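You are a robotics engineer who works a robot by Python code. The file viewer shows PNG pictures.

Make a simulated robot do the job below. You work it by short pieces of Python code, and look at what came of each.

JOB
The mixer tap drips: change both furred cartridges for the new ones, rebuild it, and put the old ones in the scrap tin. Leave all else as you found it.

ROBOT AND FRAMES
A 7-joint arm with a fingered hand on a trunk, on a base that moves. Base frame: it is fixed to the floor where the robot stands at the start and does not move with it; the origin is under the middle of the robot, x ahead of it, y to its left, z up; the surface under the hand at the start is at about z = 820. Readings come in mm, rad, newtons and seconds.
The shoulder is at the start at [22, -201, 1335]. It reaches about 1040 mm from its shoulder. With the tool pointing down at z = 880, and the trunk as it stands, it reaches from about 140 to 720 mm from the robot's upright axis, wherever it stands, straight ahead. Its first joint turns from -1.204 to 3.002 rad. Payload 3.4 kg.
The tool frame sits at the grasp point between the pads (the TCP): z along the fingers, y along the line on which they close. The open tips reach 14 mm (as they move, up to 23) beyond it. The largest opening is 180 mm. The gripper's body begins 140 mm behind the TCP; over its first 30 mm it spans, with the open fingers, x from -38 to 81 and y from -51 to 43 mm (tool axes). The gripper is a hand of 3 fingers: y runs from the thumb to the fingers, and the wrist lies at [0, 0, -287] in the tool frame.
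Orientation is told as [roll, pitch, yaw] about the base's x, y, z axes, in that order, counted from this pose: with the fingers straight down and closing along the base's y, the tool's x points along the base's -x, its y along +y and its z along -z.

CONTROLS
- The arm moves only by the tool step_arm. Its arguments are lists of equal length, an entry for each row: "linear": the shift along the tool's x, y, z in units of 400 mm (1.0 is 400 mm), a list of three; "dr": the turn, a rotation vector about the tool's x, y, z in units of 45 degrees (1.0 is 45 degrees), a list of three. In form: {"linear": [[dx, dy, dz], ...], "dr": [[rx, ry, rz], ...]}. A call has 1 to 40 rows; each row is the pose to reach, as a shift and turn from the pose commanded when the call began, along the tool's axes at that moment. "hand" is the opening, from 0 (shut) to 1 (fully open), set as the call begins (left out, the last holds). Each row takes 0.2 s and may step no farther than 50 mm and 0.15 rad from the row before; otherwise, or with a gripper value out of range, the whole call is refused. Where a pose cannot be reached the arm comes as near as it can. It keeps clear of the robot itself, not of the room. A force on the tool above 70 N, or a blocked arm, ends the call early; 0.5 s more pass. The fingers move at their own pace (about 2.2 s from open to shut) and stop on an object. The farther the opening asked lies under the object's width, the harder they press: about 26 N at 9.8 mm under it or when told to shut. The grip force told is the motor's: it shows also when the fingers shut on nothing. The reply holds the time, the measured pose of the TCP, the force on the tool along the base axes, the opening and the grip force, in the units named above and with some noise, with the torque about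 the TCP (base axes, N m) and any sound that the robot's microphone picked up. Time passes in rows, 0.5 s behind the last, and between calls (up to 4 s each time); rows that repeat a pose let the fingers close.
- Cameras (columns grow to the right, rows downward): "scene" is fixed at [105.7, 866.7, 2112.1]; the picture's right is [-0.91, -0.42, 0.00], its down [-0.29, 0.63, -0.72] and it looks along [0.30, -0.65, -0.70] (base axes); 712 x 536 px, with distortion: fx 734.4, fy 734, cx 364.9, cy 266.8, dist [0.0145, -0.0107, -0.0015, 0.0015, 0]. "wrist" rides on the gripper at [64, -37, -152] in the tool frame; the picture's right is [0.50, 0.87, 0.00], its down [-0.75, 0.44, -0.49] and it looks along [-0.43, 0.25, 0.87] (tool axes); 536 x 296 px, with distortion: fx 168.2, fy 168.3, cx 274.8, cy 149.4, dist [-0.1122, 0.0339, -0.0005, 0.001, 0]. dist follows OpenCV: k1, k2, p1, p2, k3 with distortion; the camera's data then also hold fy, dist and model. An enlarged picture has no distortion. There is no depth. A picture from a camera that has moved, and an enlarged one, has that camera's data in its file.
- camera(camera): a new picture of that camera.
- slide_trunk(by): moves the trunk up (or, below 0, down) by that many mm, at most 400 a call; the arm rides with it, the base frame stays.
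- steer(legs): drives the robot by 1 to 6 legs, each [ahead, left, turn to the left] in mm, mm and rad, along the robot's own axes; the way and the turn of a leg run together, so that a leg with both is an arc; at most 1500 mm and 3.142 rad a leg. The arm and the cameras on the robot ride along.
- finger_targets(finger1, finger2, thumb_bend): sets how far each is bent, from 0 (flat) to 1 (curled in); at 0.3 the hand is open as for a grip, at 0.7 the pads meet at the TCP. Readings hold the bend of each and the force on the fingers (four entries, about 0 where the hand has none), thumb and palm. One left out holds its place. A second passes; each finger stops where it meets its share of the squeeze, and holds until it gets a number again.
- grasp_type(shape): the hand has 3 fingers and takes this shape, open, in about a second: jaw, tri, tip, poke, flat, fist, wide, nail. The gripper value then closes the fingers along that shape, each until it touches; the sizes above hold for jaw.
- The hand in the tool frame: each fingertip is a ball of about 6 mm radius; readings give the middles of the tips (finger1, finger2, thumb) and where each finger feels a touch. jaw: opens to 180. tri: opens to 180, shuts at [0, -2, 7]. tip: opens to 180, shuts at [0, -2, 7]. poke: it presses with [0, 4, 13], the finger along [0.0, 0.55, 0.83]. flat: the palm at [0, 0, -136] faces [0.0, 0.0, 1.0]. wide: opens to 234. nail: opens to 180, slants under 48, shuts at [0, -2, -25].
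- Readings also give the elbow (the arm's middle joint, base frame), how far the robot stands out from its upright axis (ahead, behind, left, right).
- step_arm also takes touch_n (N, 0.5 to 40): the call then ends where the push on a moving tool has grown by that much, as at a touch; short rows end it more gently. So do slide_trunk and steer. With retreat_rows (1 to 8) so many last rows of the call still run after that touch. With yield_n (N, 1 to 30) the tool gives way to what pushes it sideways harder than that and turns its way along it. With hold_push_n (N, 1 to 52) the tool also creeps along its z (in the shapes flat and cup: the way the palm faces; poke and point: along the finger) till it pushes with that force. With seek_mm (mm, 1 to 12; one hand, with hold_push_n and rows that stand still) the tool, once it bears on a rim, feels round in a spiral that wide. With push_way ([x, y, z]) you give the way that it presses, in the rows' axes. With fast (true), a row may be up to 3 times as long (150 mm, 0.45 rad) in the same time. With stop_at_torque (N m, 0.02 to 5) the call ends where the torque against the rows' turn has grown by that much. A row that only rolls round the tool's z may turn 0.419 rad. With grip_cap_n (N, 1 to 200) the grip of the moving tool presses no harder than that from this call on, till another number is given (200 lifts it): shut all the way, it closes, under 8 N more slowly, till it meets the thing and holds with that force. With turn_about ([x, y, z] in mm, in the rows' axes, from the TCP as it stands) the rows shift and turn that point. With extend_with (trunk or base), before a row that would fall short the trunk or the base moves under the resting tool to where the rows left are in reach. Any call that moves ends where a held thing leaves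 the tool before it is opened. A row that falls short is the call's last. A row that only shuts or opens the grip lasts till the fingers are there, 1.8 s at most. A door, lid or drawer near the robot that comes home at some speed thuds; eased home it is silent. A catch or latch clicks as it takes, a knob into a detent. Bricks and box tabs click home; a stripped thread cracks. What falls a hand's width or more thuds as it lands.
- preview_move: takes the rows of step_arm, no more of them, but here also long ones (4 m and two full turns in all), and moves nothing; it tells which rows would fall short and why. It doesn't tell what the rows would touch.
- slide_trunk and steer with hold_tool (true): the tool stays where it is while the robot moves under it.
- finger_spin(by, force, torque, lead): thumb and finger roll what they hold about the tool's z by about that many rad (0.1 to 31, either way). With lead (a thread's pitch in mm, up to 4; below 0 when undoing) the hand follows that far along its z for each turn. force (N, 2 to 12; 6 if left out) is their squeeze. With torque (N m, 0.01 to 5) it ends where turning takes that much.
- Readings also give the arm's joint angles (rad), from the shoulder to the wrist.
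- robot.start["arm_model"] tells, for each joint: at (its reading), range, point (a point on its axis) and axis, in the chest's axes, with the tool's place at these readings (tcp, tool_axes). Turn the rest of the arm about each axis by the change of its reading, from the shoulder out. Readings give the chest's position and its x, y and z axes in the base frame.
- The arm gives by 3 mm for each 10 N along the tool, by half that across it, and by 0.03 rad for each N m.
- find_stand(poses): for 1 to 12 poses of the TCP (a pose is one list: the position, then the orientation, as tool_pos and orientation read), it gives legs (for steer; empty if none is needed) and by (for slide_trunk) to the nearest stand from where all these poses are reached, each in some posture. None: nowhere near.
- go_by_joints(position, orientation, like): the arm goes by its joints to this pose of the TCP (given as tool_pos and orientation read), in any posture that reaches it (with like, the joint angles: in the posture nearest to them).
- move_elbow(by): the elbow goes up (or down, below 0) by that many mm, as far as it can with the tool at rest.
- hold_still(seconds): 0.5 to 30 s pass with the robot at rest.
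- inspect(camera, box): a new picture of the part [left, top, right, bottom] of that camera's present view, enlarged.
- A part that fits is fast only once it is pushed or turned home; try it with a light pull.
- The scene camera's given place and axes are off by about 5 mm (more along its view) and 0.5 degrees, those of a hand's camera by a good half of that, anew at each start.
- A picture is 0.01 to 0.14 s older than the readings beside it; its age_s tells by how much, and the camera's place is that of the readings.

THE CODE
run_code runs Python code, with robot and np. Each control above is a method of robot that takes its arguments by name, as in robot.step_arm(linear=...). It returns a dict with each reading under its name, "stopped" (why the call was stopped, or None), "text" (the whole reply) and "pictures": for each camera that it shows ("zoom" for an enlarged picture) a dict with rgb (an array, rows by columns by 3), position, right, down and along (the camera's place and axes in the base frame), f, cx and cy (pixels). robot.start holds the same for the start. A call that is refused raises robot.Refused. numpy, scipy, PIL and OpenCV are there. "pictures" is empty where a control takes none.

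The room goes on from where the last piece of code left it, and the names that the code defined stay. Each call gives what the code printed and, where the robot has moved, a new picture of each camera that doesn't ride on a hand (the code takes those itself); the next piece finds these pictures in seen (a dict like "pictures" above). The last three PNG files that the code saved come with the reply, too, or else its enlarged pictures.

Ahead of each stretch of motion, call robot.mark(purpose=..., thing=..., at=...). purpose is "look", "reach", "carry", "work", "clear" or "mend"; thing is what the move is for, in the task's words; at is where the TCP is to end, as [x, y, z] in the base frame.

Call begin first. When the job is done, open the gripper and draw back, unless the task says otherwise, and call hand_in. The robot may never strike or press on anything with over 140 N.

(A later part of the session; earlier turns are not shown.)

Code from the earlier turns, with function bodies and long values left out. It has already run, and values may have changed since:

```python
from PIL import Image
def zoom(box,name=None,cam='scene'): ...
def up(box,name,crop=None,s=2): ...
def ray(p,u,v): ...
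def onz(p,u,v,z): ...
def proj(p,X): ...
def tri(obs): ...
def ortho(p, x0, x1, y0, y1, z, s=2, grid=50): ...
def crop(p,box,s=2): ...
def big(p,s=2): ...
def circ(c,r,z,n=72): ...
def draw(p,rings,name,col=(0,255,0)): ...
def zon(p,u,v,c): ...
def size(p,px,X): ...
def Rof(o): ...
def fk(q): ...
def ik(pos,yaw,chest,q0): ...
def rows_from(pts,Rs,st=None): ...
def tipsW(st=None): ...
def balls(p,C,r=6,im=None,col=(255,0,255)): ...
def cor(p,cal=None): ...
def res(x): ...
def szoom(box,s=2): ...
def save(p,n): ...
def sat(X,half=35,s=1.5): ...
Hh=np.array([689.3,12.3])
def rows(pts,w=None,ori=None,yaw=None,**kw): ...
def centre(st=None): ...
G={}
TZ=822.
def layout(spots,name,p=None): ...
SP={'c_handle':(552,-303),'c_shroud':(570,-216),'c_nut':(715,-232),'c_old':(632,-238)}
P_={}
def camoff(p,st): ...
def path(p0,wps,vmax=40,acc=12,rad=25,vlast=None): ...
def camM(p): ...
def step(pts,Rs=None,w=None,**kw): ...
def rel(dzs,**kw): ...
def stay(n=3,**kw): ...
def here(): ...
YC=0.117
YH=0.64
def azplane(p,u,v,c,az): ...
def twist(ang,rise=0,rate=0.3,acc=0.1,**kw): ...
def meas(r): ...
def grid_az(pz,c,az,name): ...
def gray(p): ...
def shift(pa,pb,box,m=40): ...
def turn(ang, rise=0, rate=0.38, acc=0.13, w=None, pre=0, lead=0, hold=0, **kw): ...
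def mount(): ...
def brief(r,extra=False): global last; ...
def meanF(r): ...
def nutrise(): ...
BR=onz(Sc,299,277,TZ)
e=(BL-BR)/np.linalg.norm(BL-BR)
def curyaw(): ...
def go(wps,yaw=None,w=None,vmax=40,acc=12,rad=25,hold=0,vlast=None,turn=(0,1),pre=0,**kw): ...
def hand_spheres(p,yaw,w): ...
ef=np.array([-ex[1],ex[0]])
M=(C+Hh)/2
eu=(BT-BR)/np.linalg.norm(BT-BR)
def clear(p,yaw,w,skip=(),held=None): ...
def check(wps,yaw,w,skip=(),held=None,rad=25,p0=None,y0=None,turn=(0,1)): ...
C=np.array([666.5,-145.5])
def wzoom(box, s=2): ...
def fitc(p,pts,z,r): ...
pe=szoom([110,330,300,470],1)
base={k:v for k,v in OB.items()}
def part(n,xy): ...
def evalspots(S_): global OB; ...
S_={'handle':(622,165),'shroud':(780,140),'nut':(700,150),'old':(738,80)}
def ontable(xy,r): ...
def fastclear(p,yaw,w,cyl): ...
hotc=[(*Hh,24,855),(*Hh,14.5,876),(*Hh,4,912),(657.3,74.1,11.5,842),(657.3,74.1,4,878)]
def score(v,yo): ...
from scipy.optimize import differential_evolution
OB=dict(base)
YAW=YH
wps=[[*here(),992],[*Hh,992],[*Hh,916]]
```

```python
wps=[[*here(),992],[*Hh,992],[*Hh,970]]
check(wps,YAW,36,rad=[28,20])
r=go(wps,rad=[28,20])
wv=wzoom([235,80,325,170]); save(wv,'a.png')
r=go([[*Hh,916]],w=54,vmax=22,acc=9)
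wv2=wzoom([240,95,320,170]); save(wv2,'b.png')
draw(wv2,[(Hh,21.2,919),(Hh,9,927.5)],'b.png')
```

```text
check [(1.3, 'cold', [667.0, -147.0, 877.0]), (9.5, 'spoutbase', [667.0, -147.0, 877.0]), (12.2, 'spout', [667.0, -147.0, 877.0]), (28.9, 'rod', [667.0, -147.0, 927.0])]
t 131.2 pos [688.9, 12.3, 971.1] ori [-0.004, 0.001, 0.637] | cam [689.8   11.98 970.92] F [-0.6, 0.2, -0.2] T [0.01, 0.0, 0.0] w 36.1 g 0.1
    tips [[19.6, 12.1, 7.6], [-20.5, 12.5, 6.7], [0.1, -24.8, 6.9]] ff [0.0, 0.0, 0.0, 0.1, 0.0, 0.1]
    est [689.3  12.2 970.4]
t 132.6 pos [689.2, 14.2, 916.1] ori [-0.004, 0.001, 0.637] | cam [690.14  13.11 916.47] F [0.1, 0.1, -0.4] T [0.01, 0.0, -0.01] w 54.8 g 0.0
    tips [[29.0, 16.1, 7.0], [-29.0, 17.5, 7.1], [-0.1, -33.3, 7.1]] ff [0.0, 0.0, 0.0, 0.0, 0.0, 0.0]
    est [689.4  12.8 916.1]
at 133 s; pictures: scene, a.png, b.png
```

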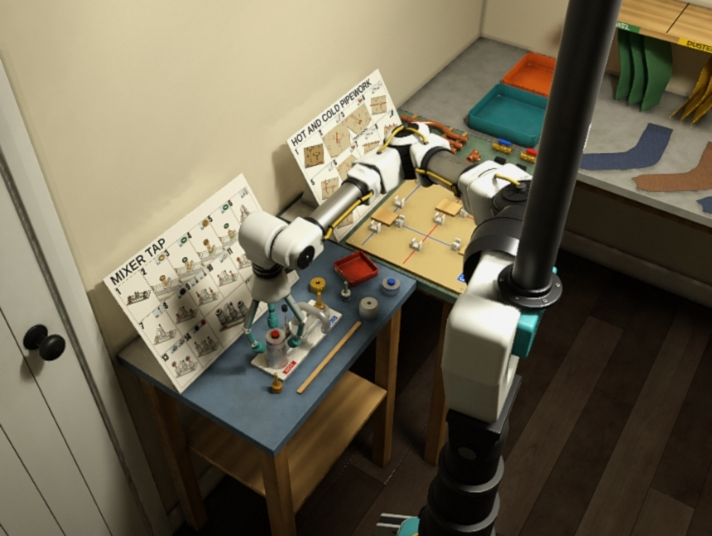

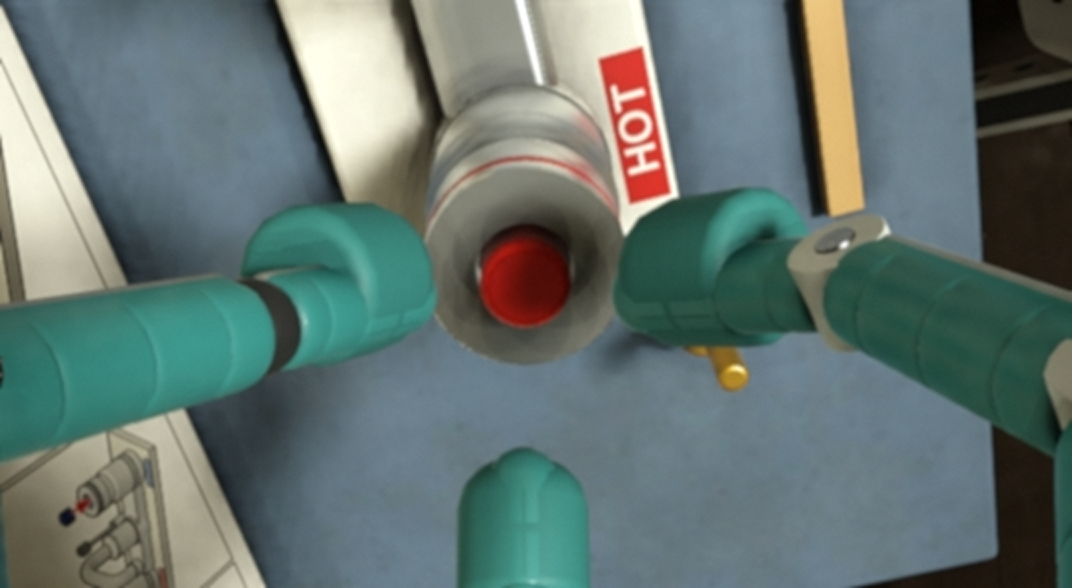

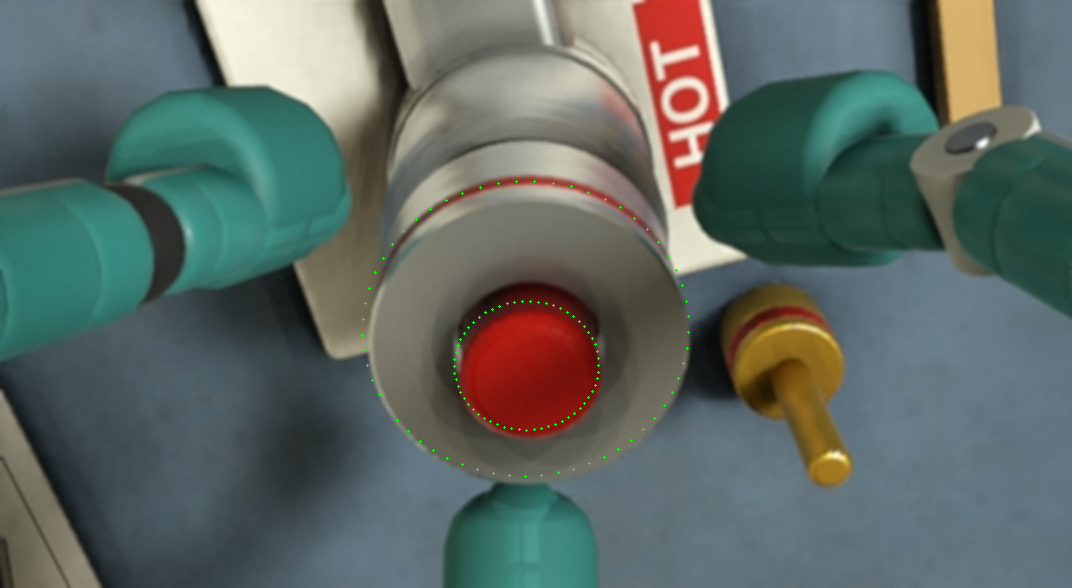

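```python
r=stay(4,w=0,grip_cap_n=20); print(centre()); G['h_handle']=dict(last)
robot.mark(purpose='work',thing='hot handle',at=[*Hh,930])
r=rel([1.5,3,5,7,10,14],touch_n=24)
if not r['stopped']:
    OB['hot']=[(*Hh,23,889),(*Hh,4,911.5)]
    xy=SP['h_handle']; wps=[[*here(),950],[*xy,930],[*xy,852]]
    check(wps,YAW,37,rad=[10,40],held=(21.5,22))
    robot.mark(purpose='carry',thing='hot handle',at=[*xy,845])
    r=go(wps,rad=[10,40],vmax=35)
    r=go([[*xy,838]],vmax=4,acc=4,touch_n=3); P_['h_handle']=dict(last)
    save(wzoom([240,95,320,170]),'a.png')
pz=sat([*Hh,890],half=25,s=2); save(pz,'b.png')
```

```text
t 134.6 pos [690.1, 12.8, 914.7] ori [0.001, 0.002, 0.638] | cam [691.11  11.43 915.19] F [0.4, 0.4, -0.5] T [0.08, 0.03, -0.03] w 38.0 g 20.1
    mean force: [-0.01, 0.25, -0.02]
    touch: [[18.4, 10.7, 5.9], [-17.9, 10.1, 7.3], [0.9, -18.9, 4.7]]
    tips [[21.0, 12.1, 7.2], [-20.6, 11.9, 6.4], [0.0, -21.4, 5.9]] ff [18.7, 18.8, 0.0, 0.0, 19.3, 0.1]
    est [689.8  12.5 915.7]
(array([688.83,  14.08]), 34.4, 908.2)
t 136.5 pos [690.0, 12.2, 929.6] ori [-0.003, 0.0, 0.638] | cam [690.5   11.51 929.48] F [1.0, -1.3, -1.6] T [-0.05, -0.01, 0.04] w 38.4 g 20.1
    touch: [[17.3, 11.5, 5.3], [-18.2, 11.6, 5.9], [-0.1, -17.9, 5.4]]
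    heard: pop
    tips [[21.7, 13.4, 7.3], [-20.6, 11.9, 6.4], [0.0, -21.4, 5.9]] ff [18.8, 19.5, 0.0, 0.0, 20.0, 0.0]
    est [690.   12.3 929.8]
check [(9.0, 'hot', [690.0, 12.0, 931.0]), (32.6, 'rod', [690.0, 12.0, 931.0]), (33.0, 'newh', [701.0, 133.0, 852.0]), (38.4, 'spout', [690.0, 12.0, 931.0])]
t 139.9 pos [700.7, 134.4, 852.8] ori [-0.003, 0.0, 0.638] | cam [700.47 133.81 851.43] F [-0.6, 0.1, -1.5] T [-0.03, -0.02, 0.03] w 37.9 g 20.3
    touch: [[17.3, 10.5, 5.3], [-18.3, 10.9, 6.4], [0.5, -18.6, 5.0]]
    tips [[21.7, 13.4, 7.3], [-19.7, 12.1, 7.3], [0.0, -21.4, 5.9]] ff [19.6, 19.2, 0.1, 0.0, 18.3, 0.0]
    est [700.9 133.4 852. ]
t 141.3 pos [700.0, 133.6, 844.2] ori [-0.001, 0.0, 0.638] | cam [700.57 132.69 843.59] F [-0.7, -0.6, 1.3] T [-0.03, 0.05, -0.02] w 38.1 g 20.0
    touch: [[18.9, 11.0, 5.3], [-18.0, 11.4, 6.0], [-0.3, -18.9, 6.0]]
    stopped in row 5: the force on the tool changed by as much as was asked; the commanded pose now lies on the row's line, as far along as the tool got
    tips [[21.1, 11.8, 6.3], [-20.7, 12.2, 5.9], [0.0, -21.4, 5.9]] ff [20.6, 20.0, 0.1, 0.0, 18.7, 0.1]
    est [700.7 133.2 843.9]
at 141 s; pictures: scene, a.png, b.png
```

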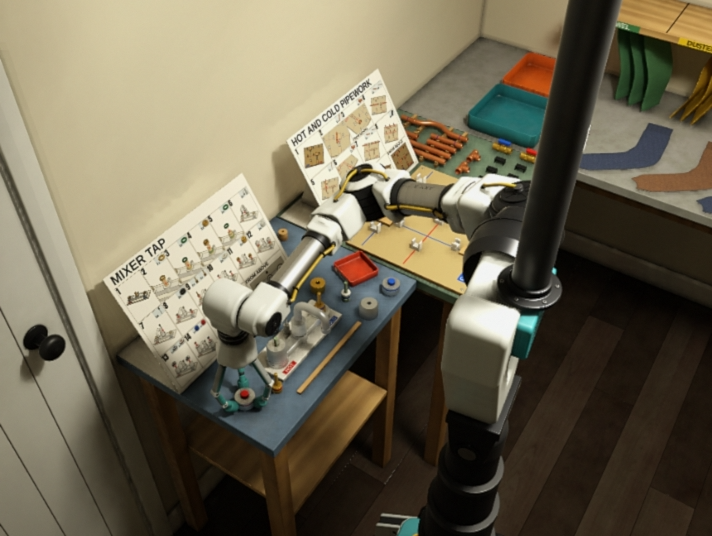

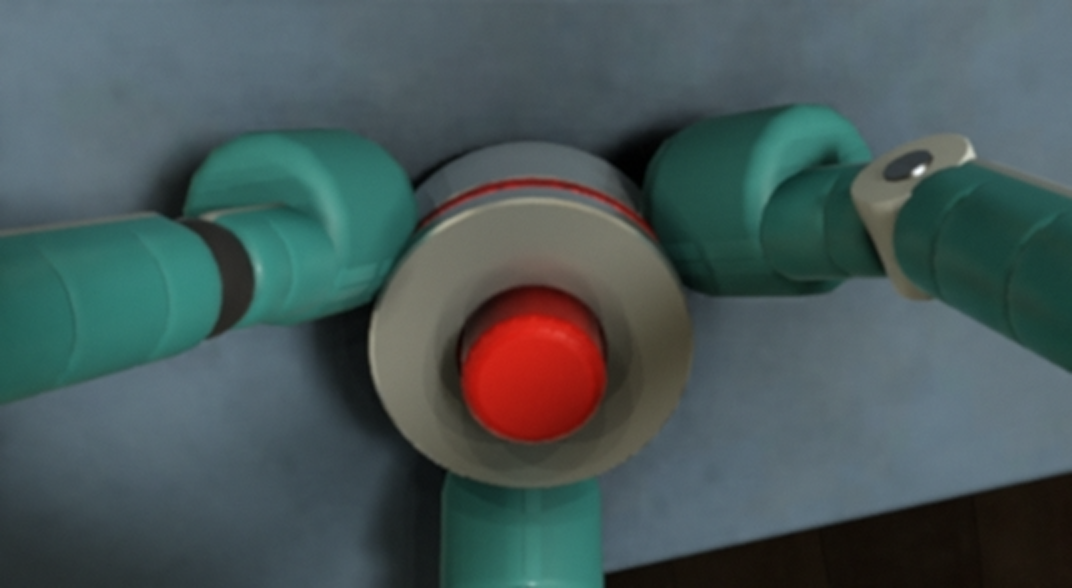

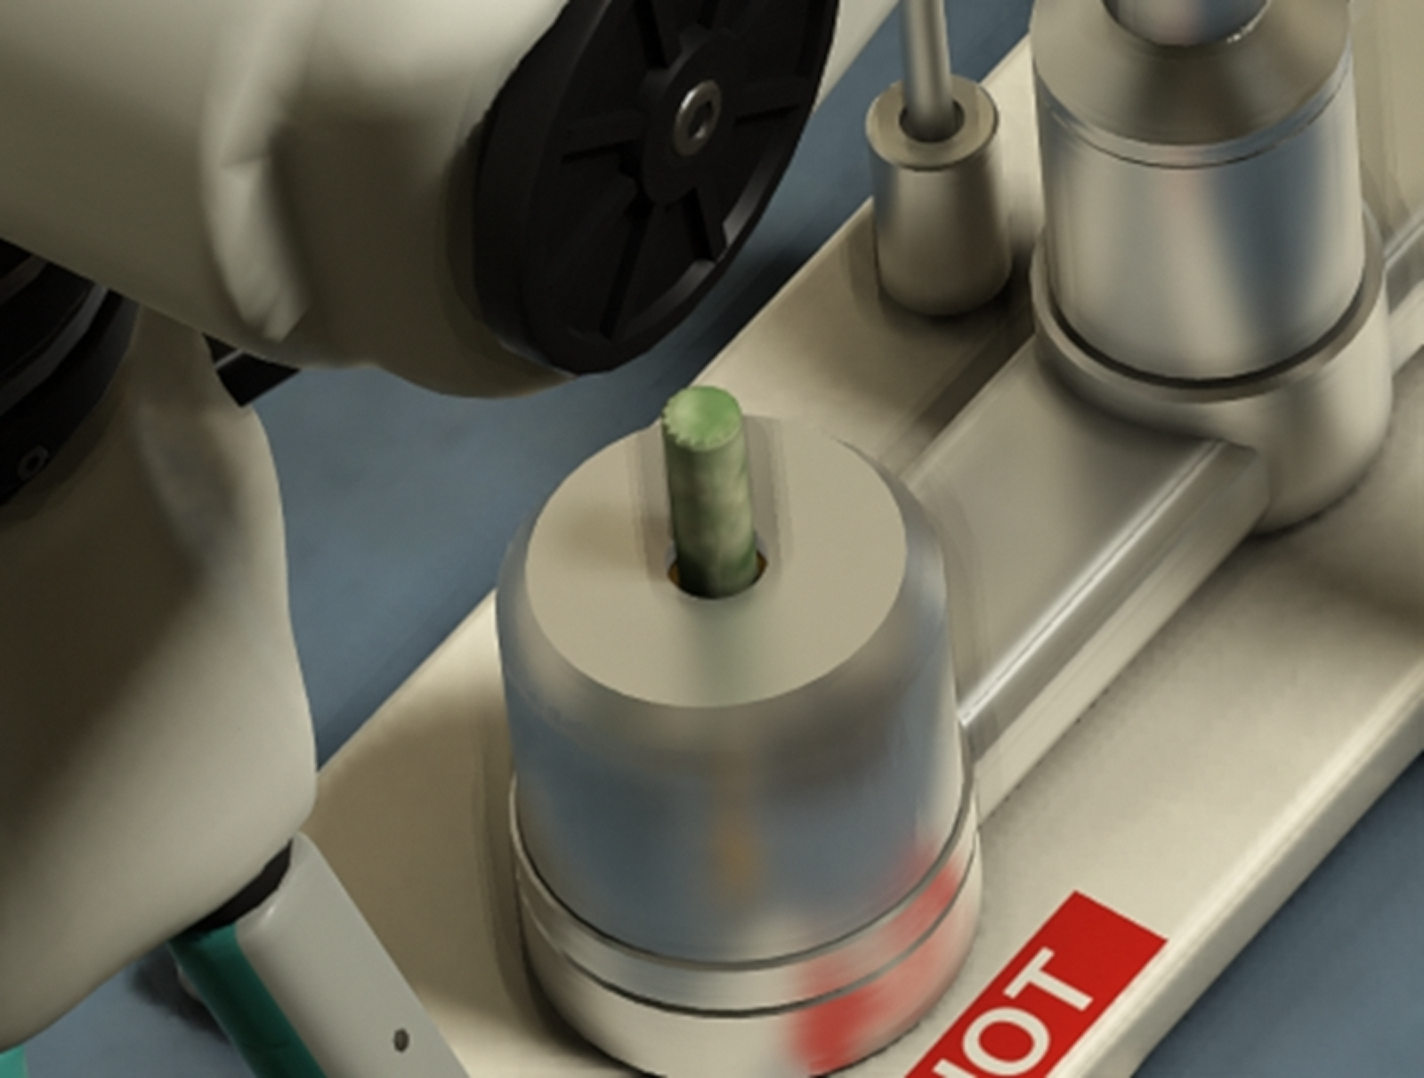

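```python
print(onz(pz,701,415,911.2).round(1),onz(pz,716,562,888.7).round(1))
OB['h_handle']=part('handle',(700.5,134.5))
robot.mark(purpose='clear',thing='hot handle',at=[*here(),900])
r=stay(2,w=56)
w_hh=wzoom([240,95,320,170])
wps=[[*here(),925],[*Hh,950],[*Hh,880]]
check(wps,YAW,56,rad=[35,20])
robot.mark(purpose='reach',thing='hot shroud',at=[*Hh,880])
r=go(wps,rad=[35,20])
r=stay(4,w=0,grip_cap_n=15); print(centre()); G['h_shroud']=dict(last)
save(wzoom([240,95,320,170]),'a.png')
robot.mark(purpose='work',thing='hot shroud',at=[*Hh,890])
r=rel([1.5,4,8,13],touch_n=15)
if not r['stopped']:
    OB['hot']=[(*Hh,24,855),(*Hh,18.5,884),(*Hh,4,911.5)]
    xy=SP['h_shroud']; wps=[[*here(),962],[*xy,935],[*xy,856]]
    check(wps,YAW,39,rad=[14,45],held=(22.5,26))
    robot.mark(purpose='carry',thing='hot shroud',at=[*xy,848])
    r=go(wps,rad=[14,45],vmax=38)
    r=go([[*xy,842]],vmax=4,acc=4,touch_n=3); P_['h_shroud']=dict(last)
    save(wzoom([240,95,320,170]),'b.png')
pz=sat([*Hh,880],half=25,s=2); save(pz,'c.png')
```

```text
[689.3  12.7 911.2] [689.4  12.9 888.7]
t 142.7 pos [699.8, 133.9, 844.2] ori [-0.003, 0.0, 0.638] | cam [700.3  132.98 843.59] F [0.8, 0.3, 0.4] T [-0.04, 0.01, -0.02] w 56.7 g 0.0
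    mean force: [-0.07, -0.26, 0.65]
    tips [[30.4, 17.6, 6.8], [-28.8, 17.0, 6.9], [-0.2, -33.9, 7.3]] ff [0.1, 0.1, 0.0, 0.0, 0.1, 0.0]
    est [700.5 133.3 843.9]
check [(4.5, 'hot', [689.0, 12.0, 893.0]), (4.9, 'h_handle', [700.0, 133.0, 845.0]), (20.7, 'rod', [689.0, 12.0, 880.0]), (25.2, 'spoutbase', [689.0, 12.0, 886.0])]
t 145.9 pos [688.8, 11.8, 880.6] ori [0.001, 0.0, 0.645] | cam [689.64  12.07 880.7 ] F [-0.2, 0.3, 0.1] T [0.01, 0.01, -0.01] w 57.8 g 0.1
    tips [[29.0, 18.2, 6.9], [-28.8, 17.0, 6.9], [-0.2, -33.9, 7.3]] ff [0.0, 0.1, 0.0, 0.0, 0.0, 0.0]
    est [689.3  12.2 880.2]
t 147.4 pos [688.8, 11.6, 880.2] ori [0.001, 0.0, 0.645] | cam [689.66  11.86 880.3 ] F [-0.4, -0.2, -0.2] T [0.0, 0.01, 0.04] w 41.8 g 14.8
    mean force: [0.09, -0.01, -0.08]
    touch: [[19.3, 11.5, 6.0], [-20.1, 12.3, 7.1], [0.0, -20.4, 5.8]]
    tips [[21.6, 14.6, 6.2], [-22.7, 12.5, 6.7], [-0.1, -24.0, 5.9]] ff [12.7, 13.1, 0.0, 0.0, 13.8, 0.0]
    est [689.3  12.  880.2]
(array([687.98,  12.65]), 38.7, 873.9)
t 148.8 pos [689.6, 12.6, 894.4] ori [0.001, 0.0, 0.645] | cam [690.26  13.93 893.13] F [0.3, 0.7, -0.3] T [0.0, -0.01, -0.01] w 41.6 g 15.1
    touch: [[19.5, 12.4, 4.8], [-20.3, 12.3, 7.2], [-0.5, -20.2, 6.0]]
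    tips [[22.1, 12.6, 6.3], [-22.7, 12.5, 6.7], [-0.1, -24.0, 5.9]] ff [13.1, 13.3, 0.1, 0.0, 13.8, 0.1]
    est [689.5  12.5 893.4]
check [(-4.0, 'hot', [689.0, 12.0, 895.0]), (19.0, 'h_handle', [625.0, 163.0, 856.0]), (27.4, 'spoutbase', [689.0, 12.0, 895.0]), (28.6, 'rod', [689.0, 12.0, 895.0])]
t 152.0 pos [625.9, 161.8, 858.2] ori [0.005, -0.008, 0.636] | cam [625.8  163.44 858.17] F [-0.1, 0.1, -0.2] T [0.0, 0.02, 0.01] w 41.6 g 14.8
    touch: [[18.8, 11.7, 6.1], [-20.0, 12.0, 6.7], [-0.4, -20.2, 5.9]]
    tips [[22.7, 13.6, 5.8], [-23.5, 14.3, 7.0], [-0.1, -24.0, 5.9]] ff [13.9, 13.5, 0.0, 0.1, 13.1, 0.0]
    est [625.3 162.9 856.8]
t 153.5 pos [625.2, 163.6, 848.1] ori [0.001, -0.003, 0.638] | cam [624.26 163.37 848.62] F [-0.4, -0.2, 1.3] T [-0.02, 0.01, 0.01] w 41.1 g 15.0
    touch: [[18.6, 12.0, 6.4], [-19.4, 12.1, 6.4], [0.5, -20.1, 6.2]]
    stopped in row 5: the force on the tool changed by as much as was asked; the commanded pose now lies on the row's line, as far along as the tool got
    tips [[22.1, 12.7, 6.4], [-21.7, 13.0, 6.0], [-0.1, -24.0, 5.9]] ff [14.1, 14.1, 0.0, 0.0, 12.5, 0.0]
    est [625.  163.1 848.4]
at 154 s; pictures: scene, a.png, b.png, c.png
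```

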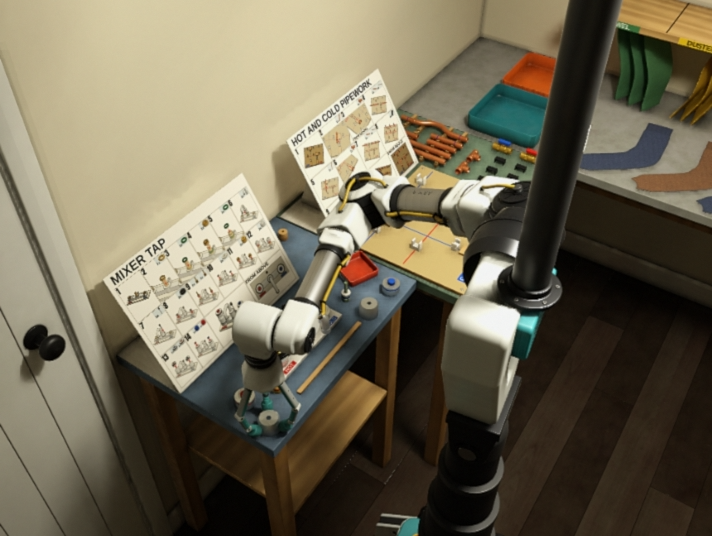

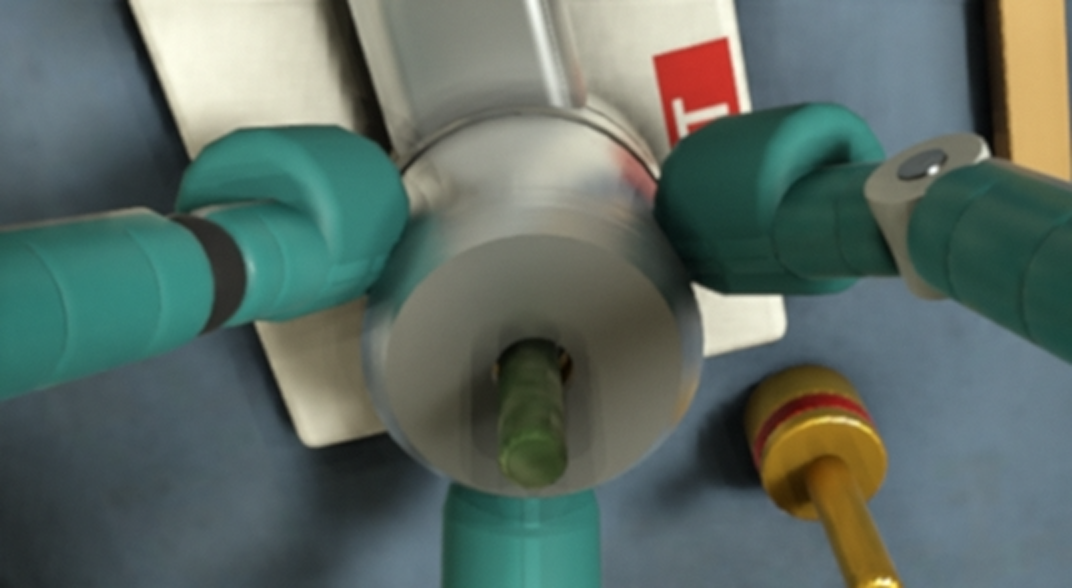

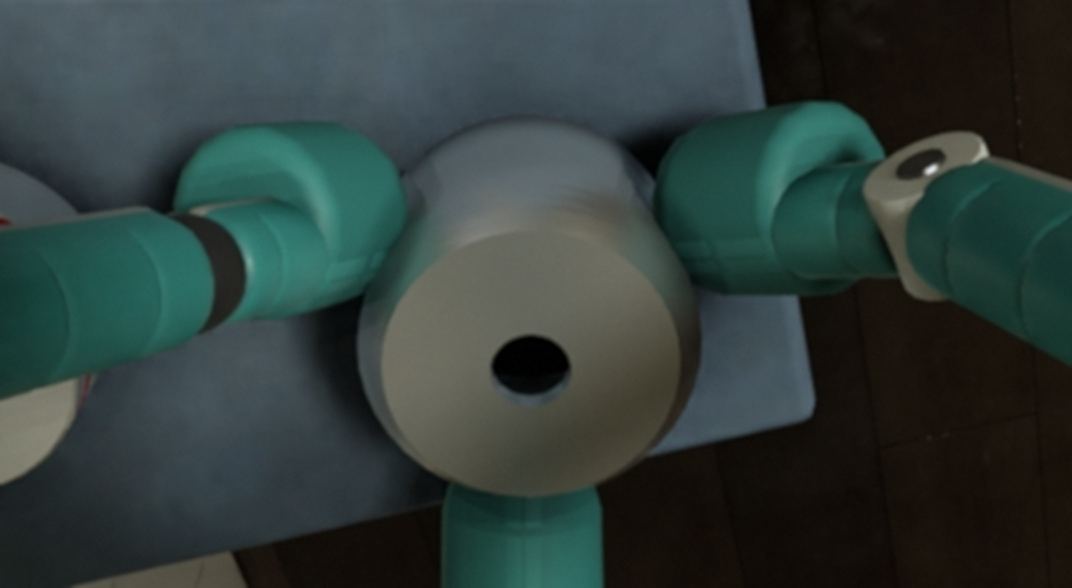

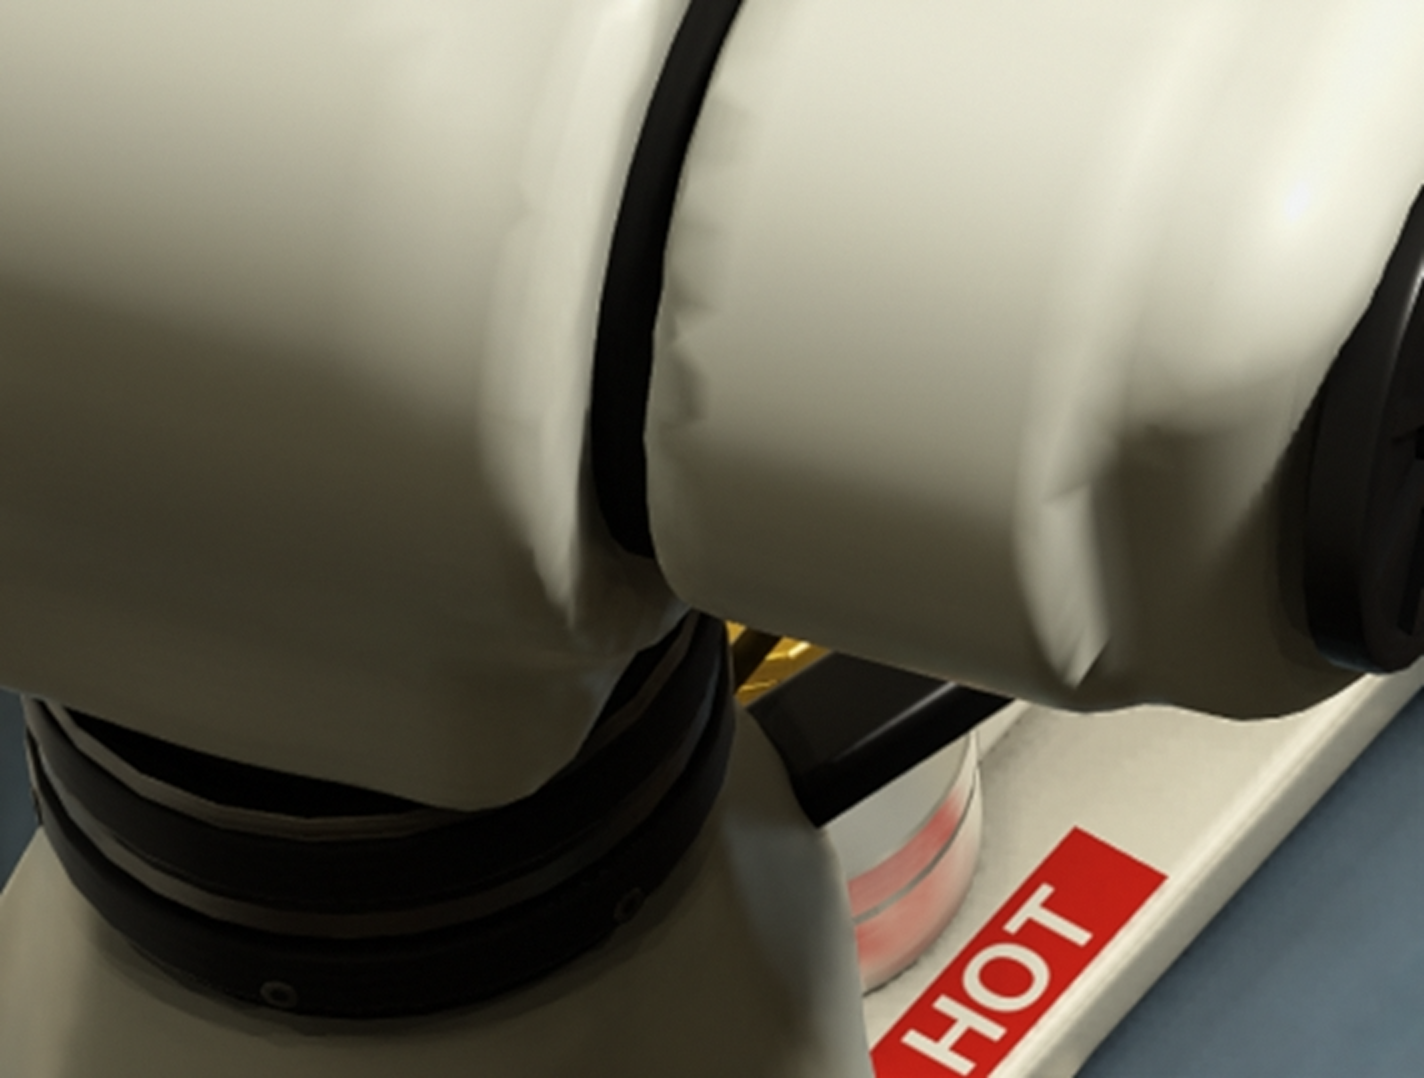

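```python
Hh=np.array([689.3,12.6]); OB['h_shroud']=part('shroud',(624.5,163.5))
for y in (-3.3,6.7,11.7,16.7,21.7,36.7,96.7,111.7,156.7):
    print(y,clear([*Hh,881],np.radians(y),44,skip=['hot']),clear([*Hh,881],np.radians(y),33,skip=['hot'])[:1])
print('cold ref',clear([*C,880],np.radians(51.7),44,skip=['cold']))
```

```text
-3.3 [(1.6, 'spout'), (4.9, 'spoutbase'), (19.6, 'rod')] [(3.6, 'spout')]
6.7 [(7.7, 'spoutbase'), (8.7, 'spout'), (14.3, 'rod')] [(10.7, 'spout')]
11.7 [(10.0, 'spoutbase'), (13.1, 'rod'), (13.4, 'spout')] [(14.3, 'spoutbase')]
16.7 [(12.8, 'spoutbase'), (13.1, 'rod'), (18.5, 'spout')] [(16.5, 'spoutbase')]
21.7 [(14.3, 'rod'), (15.9, 'spoutbase'), (23.2, 'spout')] [(18.0, 'rod')]
36.7 [(23.5, 'rod'), (26.5, 'spoutbase'), (37.4, 'spout')] [(25.9, 'rod')]
96.7 [(1.8, 'spout'), (7.4, 'spoutbase'), (11.9, 'newh')] [(4.3, 'spout')]
111.7 [(1.7, 'spout'), (4.0, 'spoutbase'), (19.2, 'newh')] [(4.9, 'spout')]
156.7 [(22.9, 'rod'), (26.5, 'spoutbase'), (37.4, 'spout')] [(25.2, 'rod')]
cold ref [(1.3, 'spout'), (3.0, 'spoutbase'), (22.1, 'rod')]
at 154 s; pictures: none, as the robot has not moved
```

```python
robot.mark(purpose='clear',thing='hot shroud',at=[*here(),900])
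r=stay(2,w=55)
w_hs=wzoom([240,95,320,170])
YAW=YC
wps=[[*here(),925],[*Hh,952],[*Hh,940]]
check(wps,YAW,55,rad=[35,10],turn=(0.25,1))
robot.mark(purpose='reach',thing='hot nut',at=[*Hh,881])
r=go(wps,rad=[35,10],turn=(0.25,1))
check([[*Hh,881]],YAW,44)
r=go([[*Hh,881]],w=44,vmax=25,acc=9)
print([l for l in r['text'].split('\n') if 'allow' in l],r['joint angles'])
wv=wzoom([240,95,320,170]); draw(wv,[(Hh,18,883.3),(Hh,4,911.2)],'a.png')
pn1=sat([*Hh,880],half=25,s=2); save(pn1,'b.png')
```

```text
t 154.9 pos [625.6, 163.6, 847.7] ori [-0.001, -0.004, 0.638] | cam [624.69 163.43 848.22] F [0.0, -0.2, -0.6] T [0.04, 0.05, -0.02] w 55.7 g 0.1
    mean force: [-0.2, 0.03, 0.78]
    tips [[29.9, 17.5, 7.3], [-28.5, 17.0, 7.3], [-0.4, -34.4, 7.2]] ff [0.0, 0.0, 0.0, 0.1, 0.0, 0.1]
    est [625.  163.3 848.2]
check [(4.0, 'h_shroud', [625.0, 163.0, 850.0]), (14.3, 'h_handle', [625.0, 163.0, 850.0]), (15.0, 'spout', [689.0, 13.0, 940.0]), (15.4, 'hot', [670.0, 57.0, 944.0])]
t 157.6 pos [690.4, 12.2, 940.5] ori [-0.001, -0.002, 0.119] | cam [689.95  10.98 938.59] F [0.1, -0.5, -0.1] T [-0.01, 0.01, -0.01] w 55.0 g 0.1
    tips [[29.9, 17.5, 7.3], [-28.5, 17.0, 7.3], [0.2, -34.5, 8.7]] ff [0.0, 0.0, 0.0, 0.0, 0.0, 0.0]
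    est [689.6  12.2 939.8]
check [(2.7, 'hot', [689.0, 13.0, 886.0]), (7.7, 'spoutbase', [689.0, 13.0, 886.0]), (8.7, 'spout', [689.0, 13.0, 881.0]), (23.9, 'rod', [690.0, 12.0, 928.0])]
t 159.3 pos [689.5, 14.0, 880.8] ori [0.001, -0.002, 0.118] | cam [689.24  12.31 880.8 ] F [0.0, -0.3, 0.4] T [0.03, 0.05, -0.01] w 43.1 g 0.2
    tips [[25.3, 13.8, 7.8], [-24.5, 13.4, 8.2], [-0.5, -27.7, 6.5]] ff [0.0, 0.0, 0.1, 0.0, 0.1, 0.0]
    est [689.3  12.8 880.9]
["joints allow a turn about the tool's z of: [3.665, -2.793]"] [1.171, 0.717, -1.553, 2.072, 1.18, -1.503, -0.323]
at 159 s; pictures: scene, a.png, b.png
```

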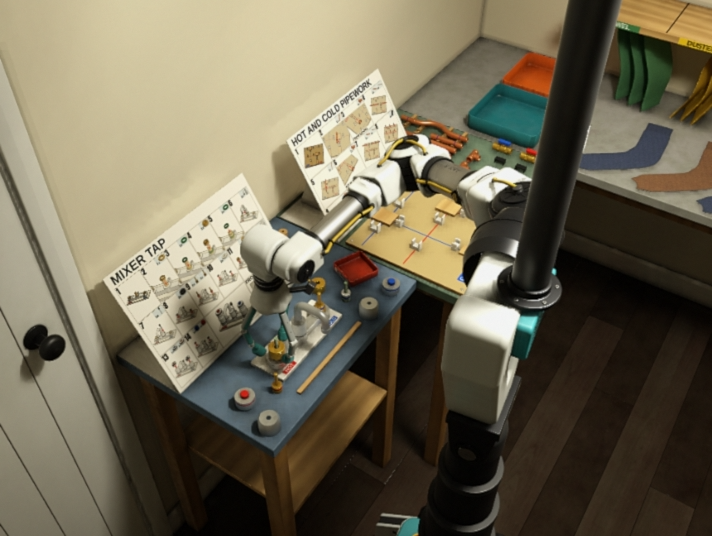

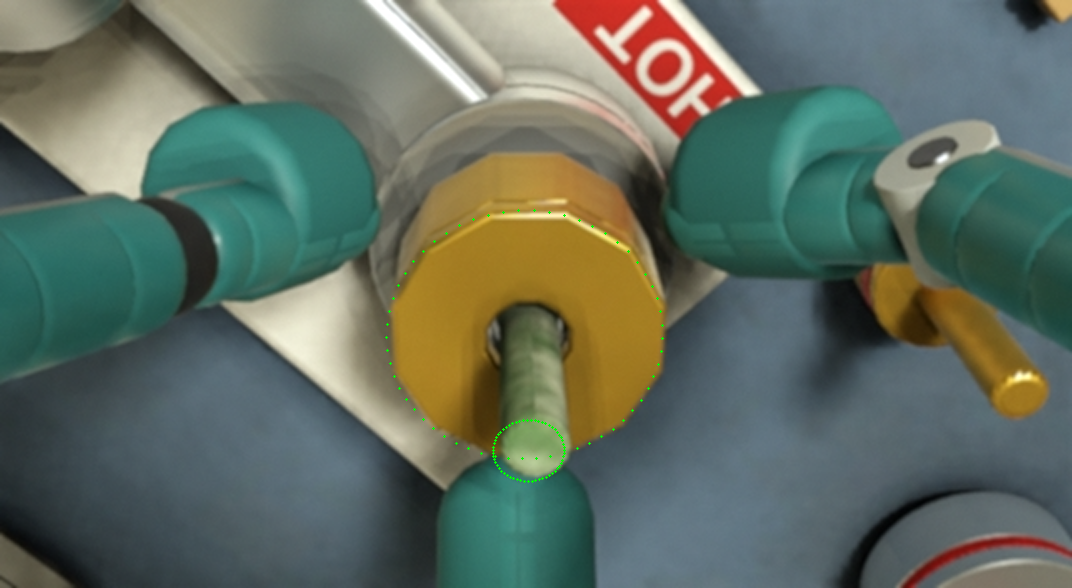

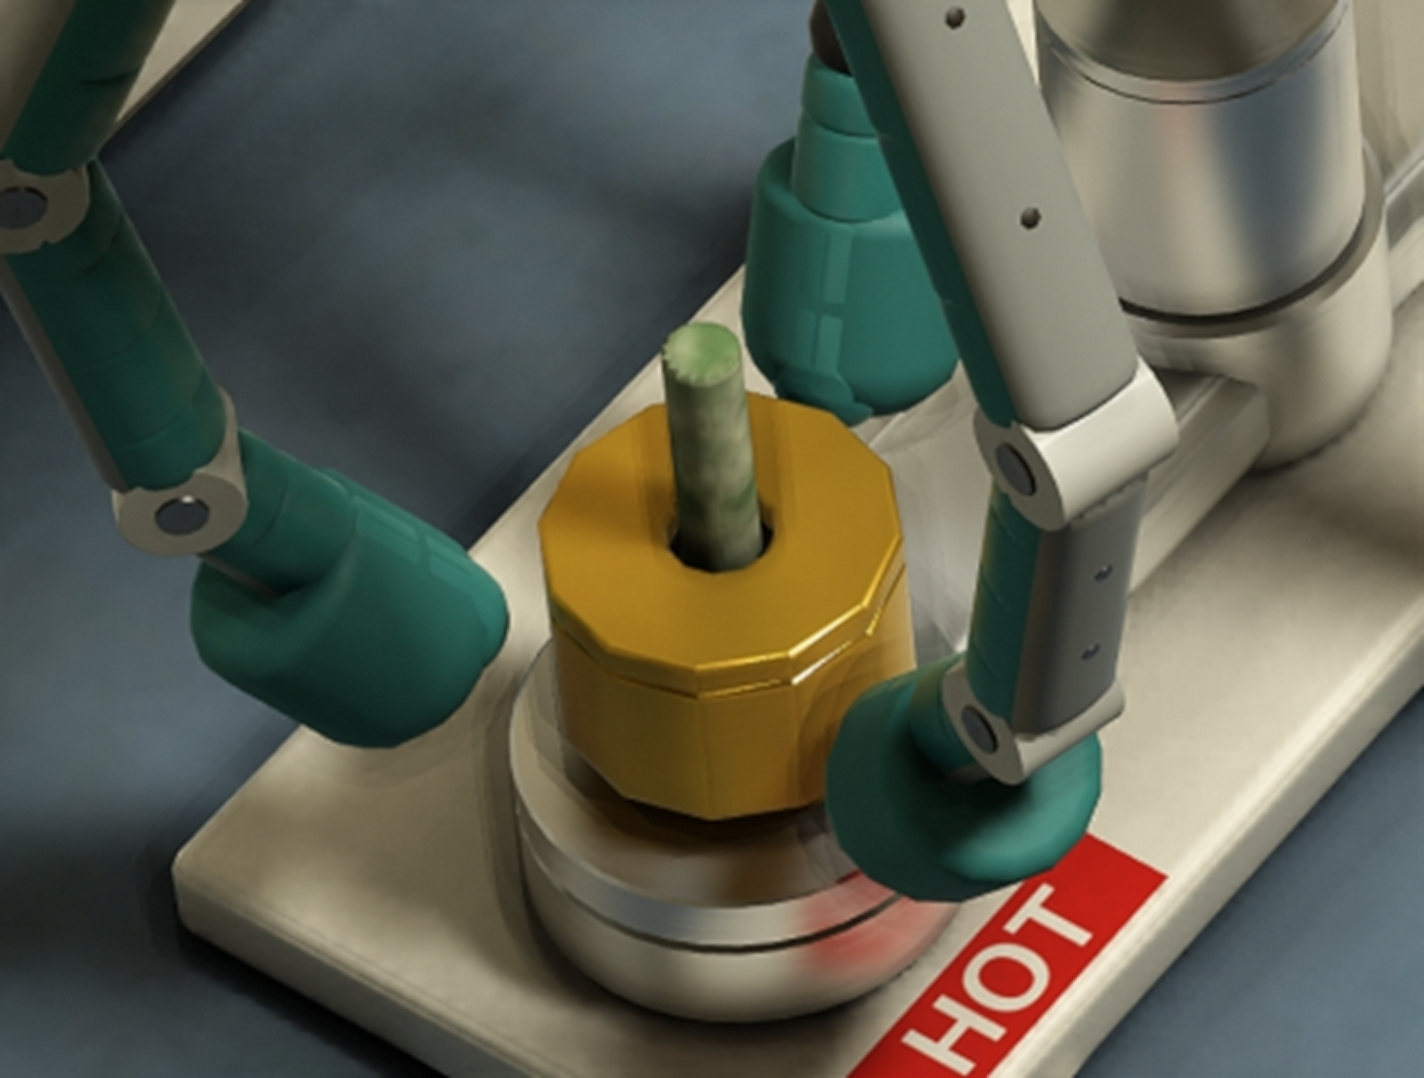

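```python
import io,contextlib
def quiet(f,*a,**k):
    with contextlib.redirect_stdout(io.StringIO()) as o: r=f(*a,**k)
    ex_=[l.strip()[:110] for l in o.getvalue().split('\n') if 'heard' in l or 'stopped' in l or 'short' in l]
    print('  t',r['t'],r['tool_pos'],'yaw',r['orientation'][2],'F',meanF(r).round(1),'Tz',r['torque'][2],'w',r['width'],'g',r['grip_force'],ex_); return r
pxz_h=-(proj(pn1,[*Hh,884])-proj(pn1,[*Hh,883]))[0,1]
def hotrise():
    pz=sat([*Hh,880],half=25,s=2); save(pz,'a.png'); s=shift(pn1,pz,[660,535,785,595],m=120); return round(-s[1]/pxz_h,2),s[2]
robot.mark(purpose='work',thing='hot nut',at=[*Hh,886])
tot=0; ld=0
for k in range(9):
    if k: r=quiet(turn,-np.radians(150),w=43,pre=1,lead=-ld,acc=0.16)
    ld=2.5 if k>=6 else 0
    r=quiet(stay,3,w=0,grip_cap_n=26)
    r=quiet(turn,np.radians(150),rise=0.62,lead=ld,acc=0.08 if k==0 else 0.16,stop_at_torque=0.9); tot+=150
    h=hotrise(); print('TOTAL',tot,tot/240,h)
    if r['stopped'] or abs(h[0]-tot/240)>0.5: break
save(wzoom([240,95,320,170]),'b.png')
```

```text
t 161.9 [690.4, 12.3, 879.7] yaw 0.118 F [-0.1 -0.9  0.1] Tz 0.04 w 32.2 g 26.5 []
  t 164.8 [689.0, 14.9, 881.8] yaw 2.739 F [ 1.2  2.6 -0.1] Tz -0.06 w 32.4 g 26.0 []
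TOTAL 150 0.625 (np.float64(0.59), 0.93)
  t 168.6 [688.7, 13.2, 881.1] yaw 0.116 F [ 0.6 -0.4  0.7] Tz 0.0 w 43.6 g 0.0 []
  t 170.0 [688.8, 11.9, 880.1] yaw 0.116 F [0.4 0.2 0.3] Tz 0.0 w 32.7 g 18.3 []
  t 172.6 [689.8, 14.2, 882.0] yaw 2.741 F [ 3.2  2.4 -0.2] Tz -0.07 w 32.9 g 26.1 []
TOTAL 300 1.25 (np.float64(1.2), 0.92)
  t 176.1 [689.3, 11.8, 882.4] yaw 0.121 F [ 0.6 -0.1 -0.7] Tz 0.04 w 42.4 g 0.1 []
  t 177.5 [689.9, 11.6, 881.3] yaw 0.121 F [ 0.  -0.8  0.1] Tz 0.01 w 32.0 g 26.0 []
  t 180.1 [689.8, 14.7, 881.8] yaw 2.742 F [1.1 4.6 0.9] Tz -0.02 w 32.2 g 25.8 []
TOTAL 450 1.875 (np.float64(1.83), 0.92)
  t 184.5 [690.4, 13.0, 883.7] yaw 0.122 F [-0.7 -0.2 -0.9] Tz -0.01 w 43.2 g 0.0 []
  t 186.2 [689.0, 12.5, 882.4] yaw 0.122 F [-0.  -0.6  0.1] Tz -0.02 w 33.0 g 18.1 []
  t 188.8 [689.9, 14.0, 883.3] yaw 2.742 F [ 0.   3.4 -0.2] Tz 0.01 w 33.3 g 25.7 []
TOTAL 600 2.5 (np.float64(2.48), 0.91)
  t 193.0 [689.4, 12.0, 882.7] yaw 0.118 F [0.1 0.2 0.1] Tz 0.04 w 42.7 g 0.0 []
  t 194.7 [688.9, 11.7, 882.9] yaw 0.118 F [ 0.1 -0.7  0. ] Tz 0.0 w 32.7 g 20.6 []
  t 197.3 [690.0, 13.4, 882.9] yaw 2.739 F [2.2 3.  0.1] Tz -0.03 w 32.5 g 25.9 []
TOTAL 750 3.125 (np.float64(3.06), 0.9)
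  t 200.9 [689.4, 11.9, 883.5] yaw 0.119 F [ 0.2 -0.5 -0.5] Tz 0.0 w 44.8 g 0.1 []
  t 203.0 [690.8, 11.4, 882.0] yaw 0.119 F [ 0.4 -0.7  0. ] Tz -0.03 w 33.6 g 22.7 []
  t 205.6 [688.0, 14.3, 884.6] yaw 2.742 F [ 1.5  1.8 -0.2] Tz 0.01 w 33.4 g 26.0 []
TOTAL 900 3.75 (np.float64(3.68), 0.9)
  t 209.0 [689.0, 12.7, 884.6] yaw 0.118 F [ 0.  -0.3  0.6] Tz 0.0 w 44.7 g 0.0 []
  t 210.6 [689.1, 12.5, 884.1] yaw 0.119 F [0.4 0.  0.1] Tz 0.0 w 33.6 g 26.1 []
  t 213.2 [689.2, 13.5, 884.8] yaw 2.739 F [ 1.   2.3 -7.7] Tz -0.04 w 33.4 g 25.7 []
TOTAL 1050 4.375 (np.float64(4.34), 0.9)
  t 217.4 [690.8, 12.9, 884.8] yaw 0.116 F [ 0.4 -0.3  0.3] Tz -0.04 w 43.4 g 0.0 []
  t 218.7 [689.5, 11.6, 885.0] yaw 0.116 F [-0.2 -0.1  0.3] Tz 0.01 w 32.9 g 18.2 []
  t 221.2 [688.9, 12.4, 888.0] yaw 2.735 F [ 0.1  1.1 -1.6] Tz -0.01 w 33.7 g 26.3 []
TOTAL 1200 5.0 (np.float64(9.74), 0.86)
at 221 s; pictures: scene, a.png, b.png
```

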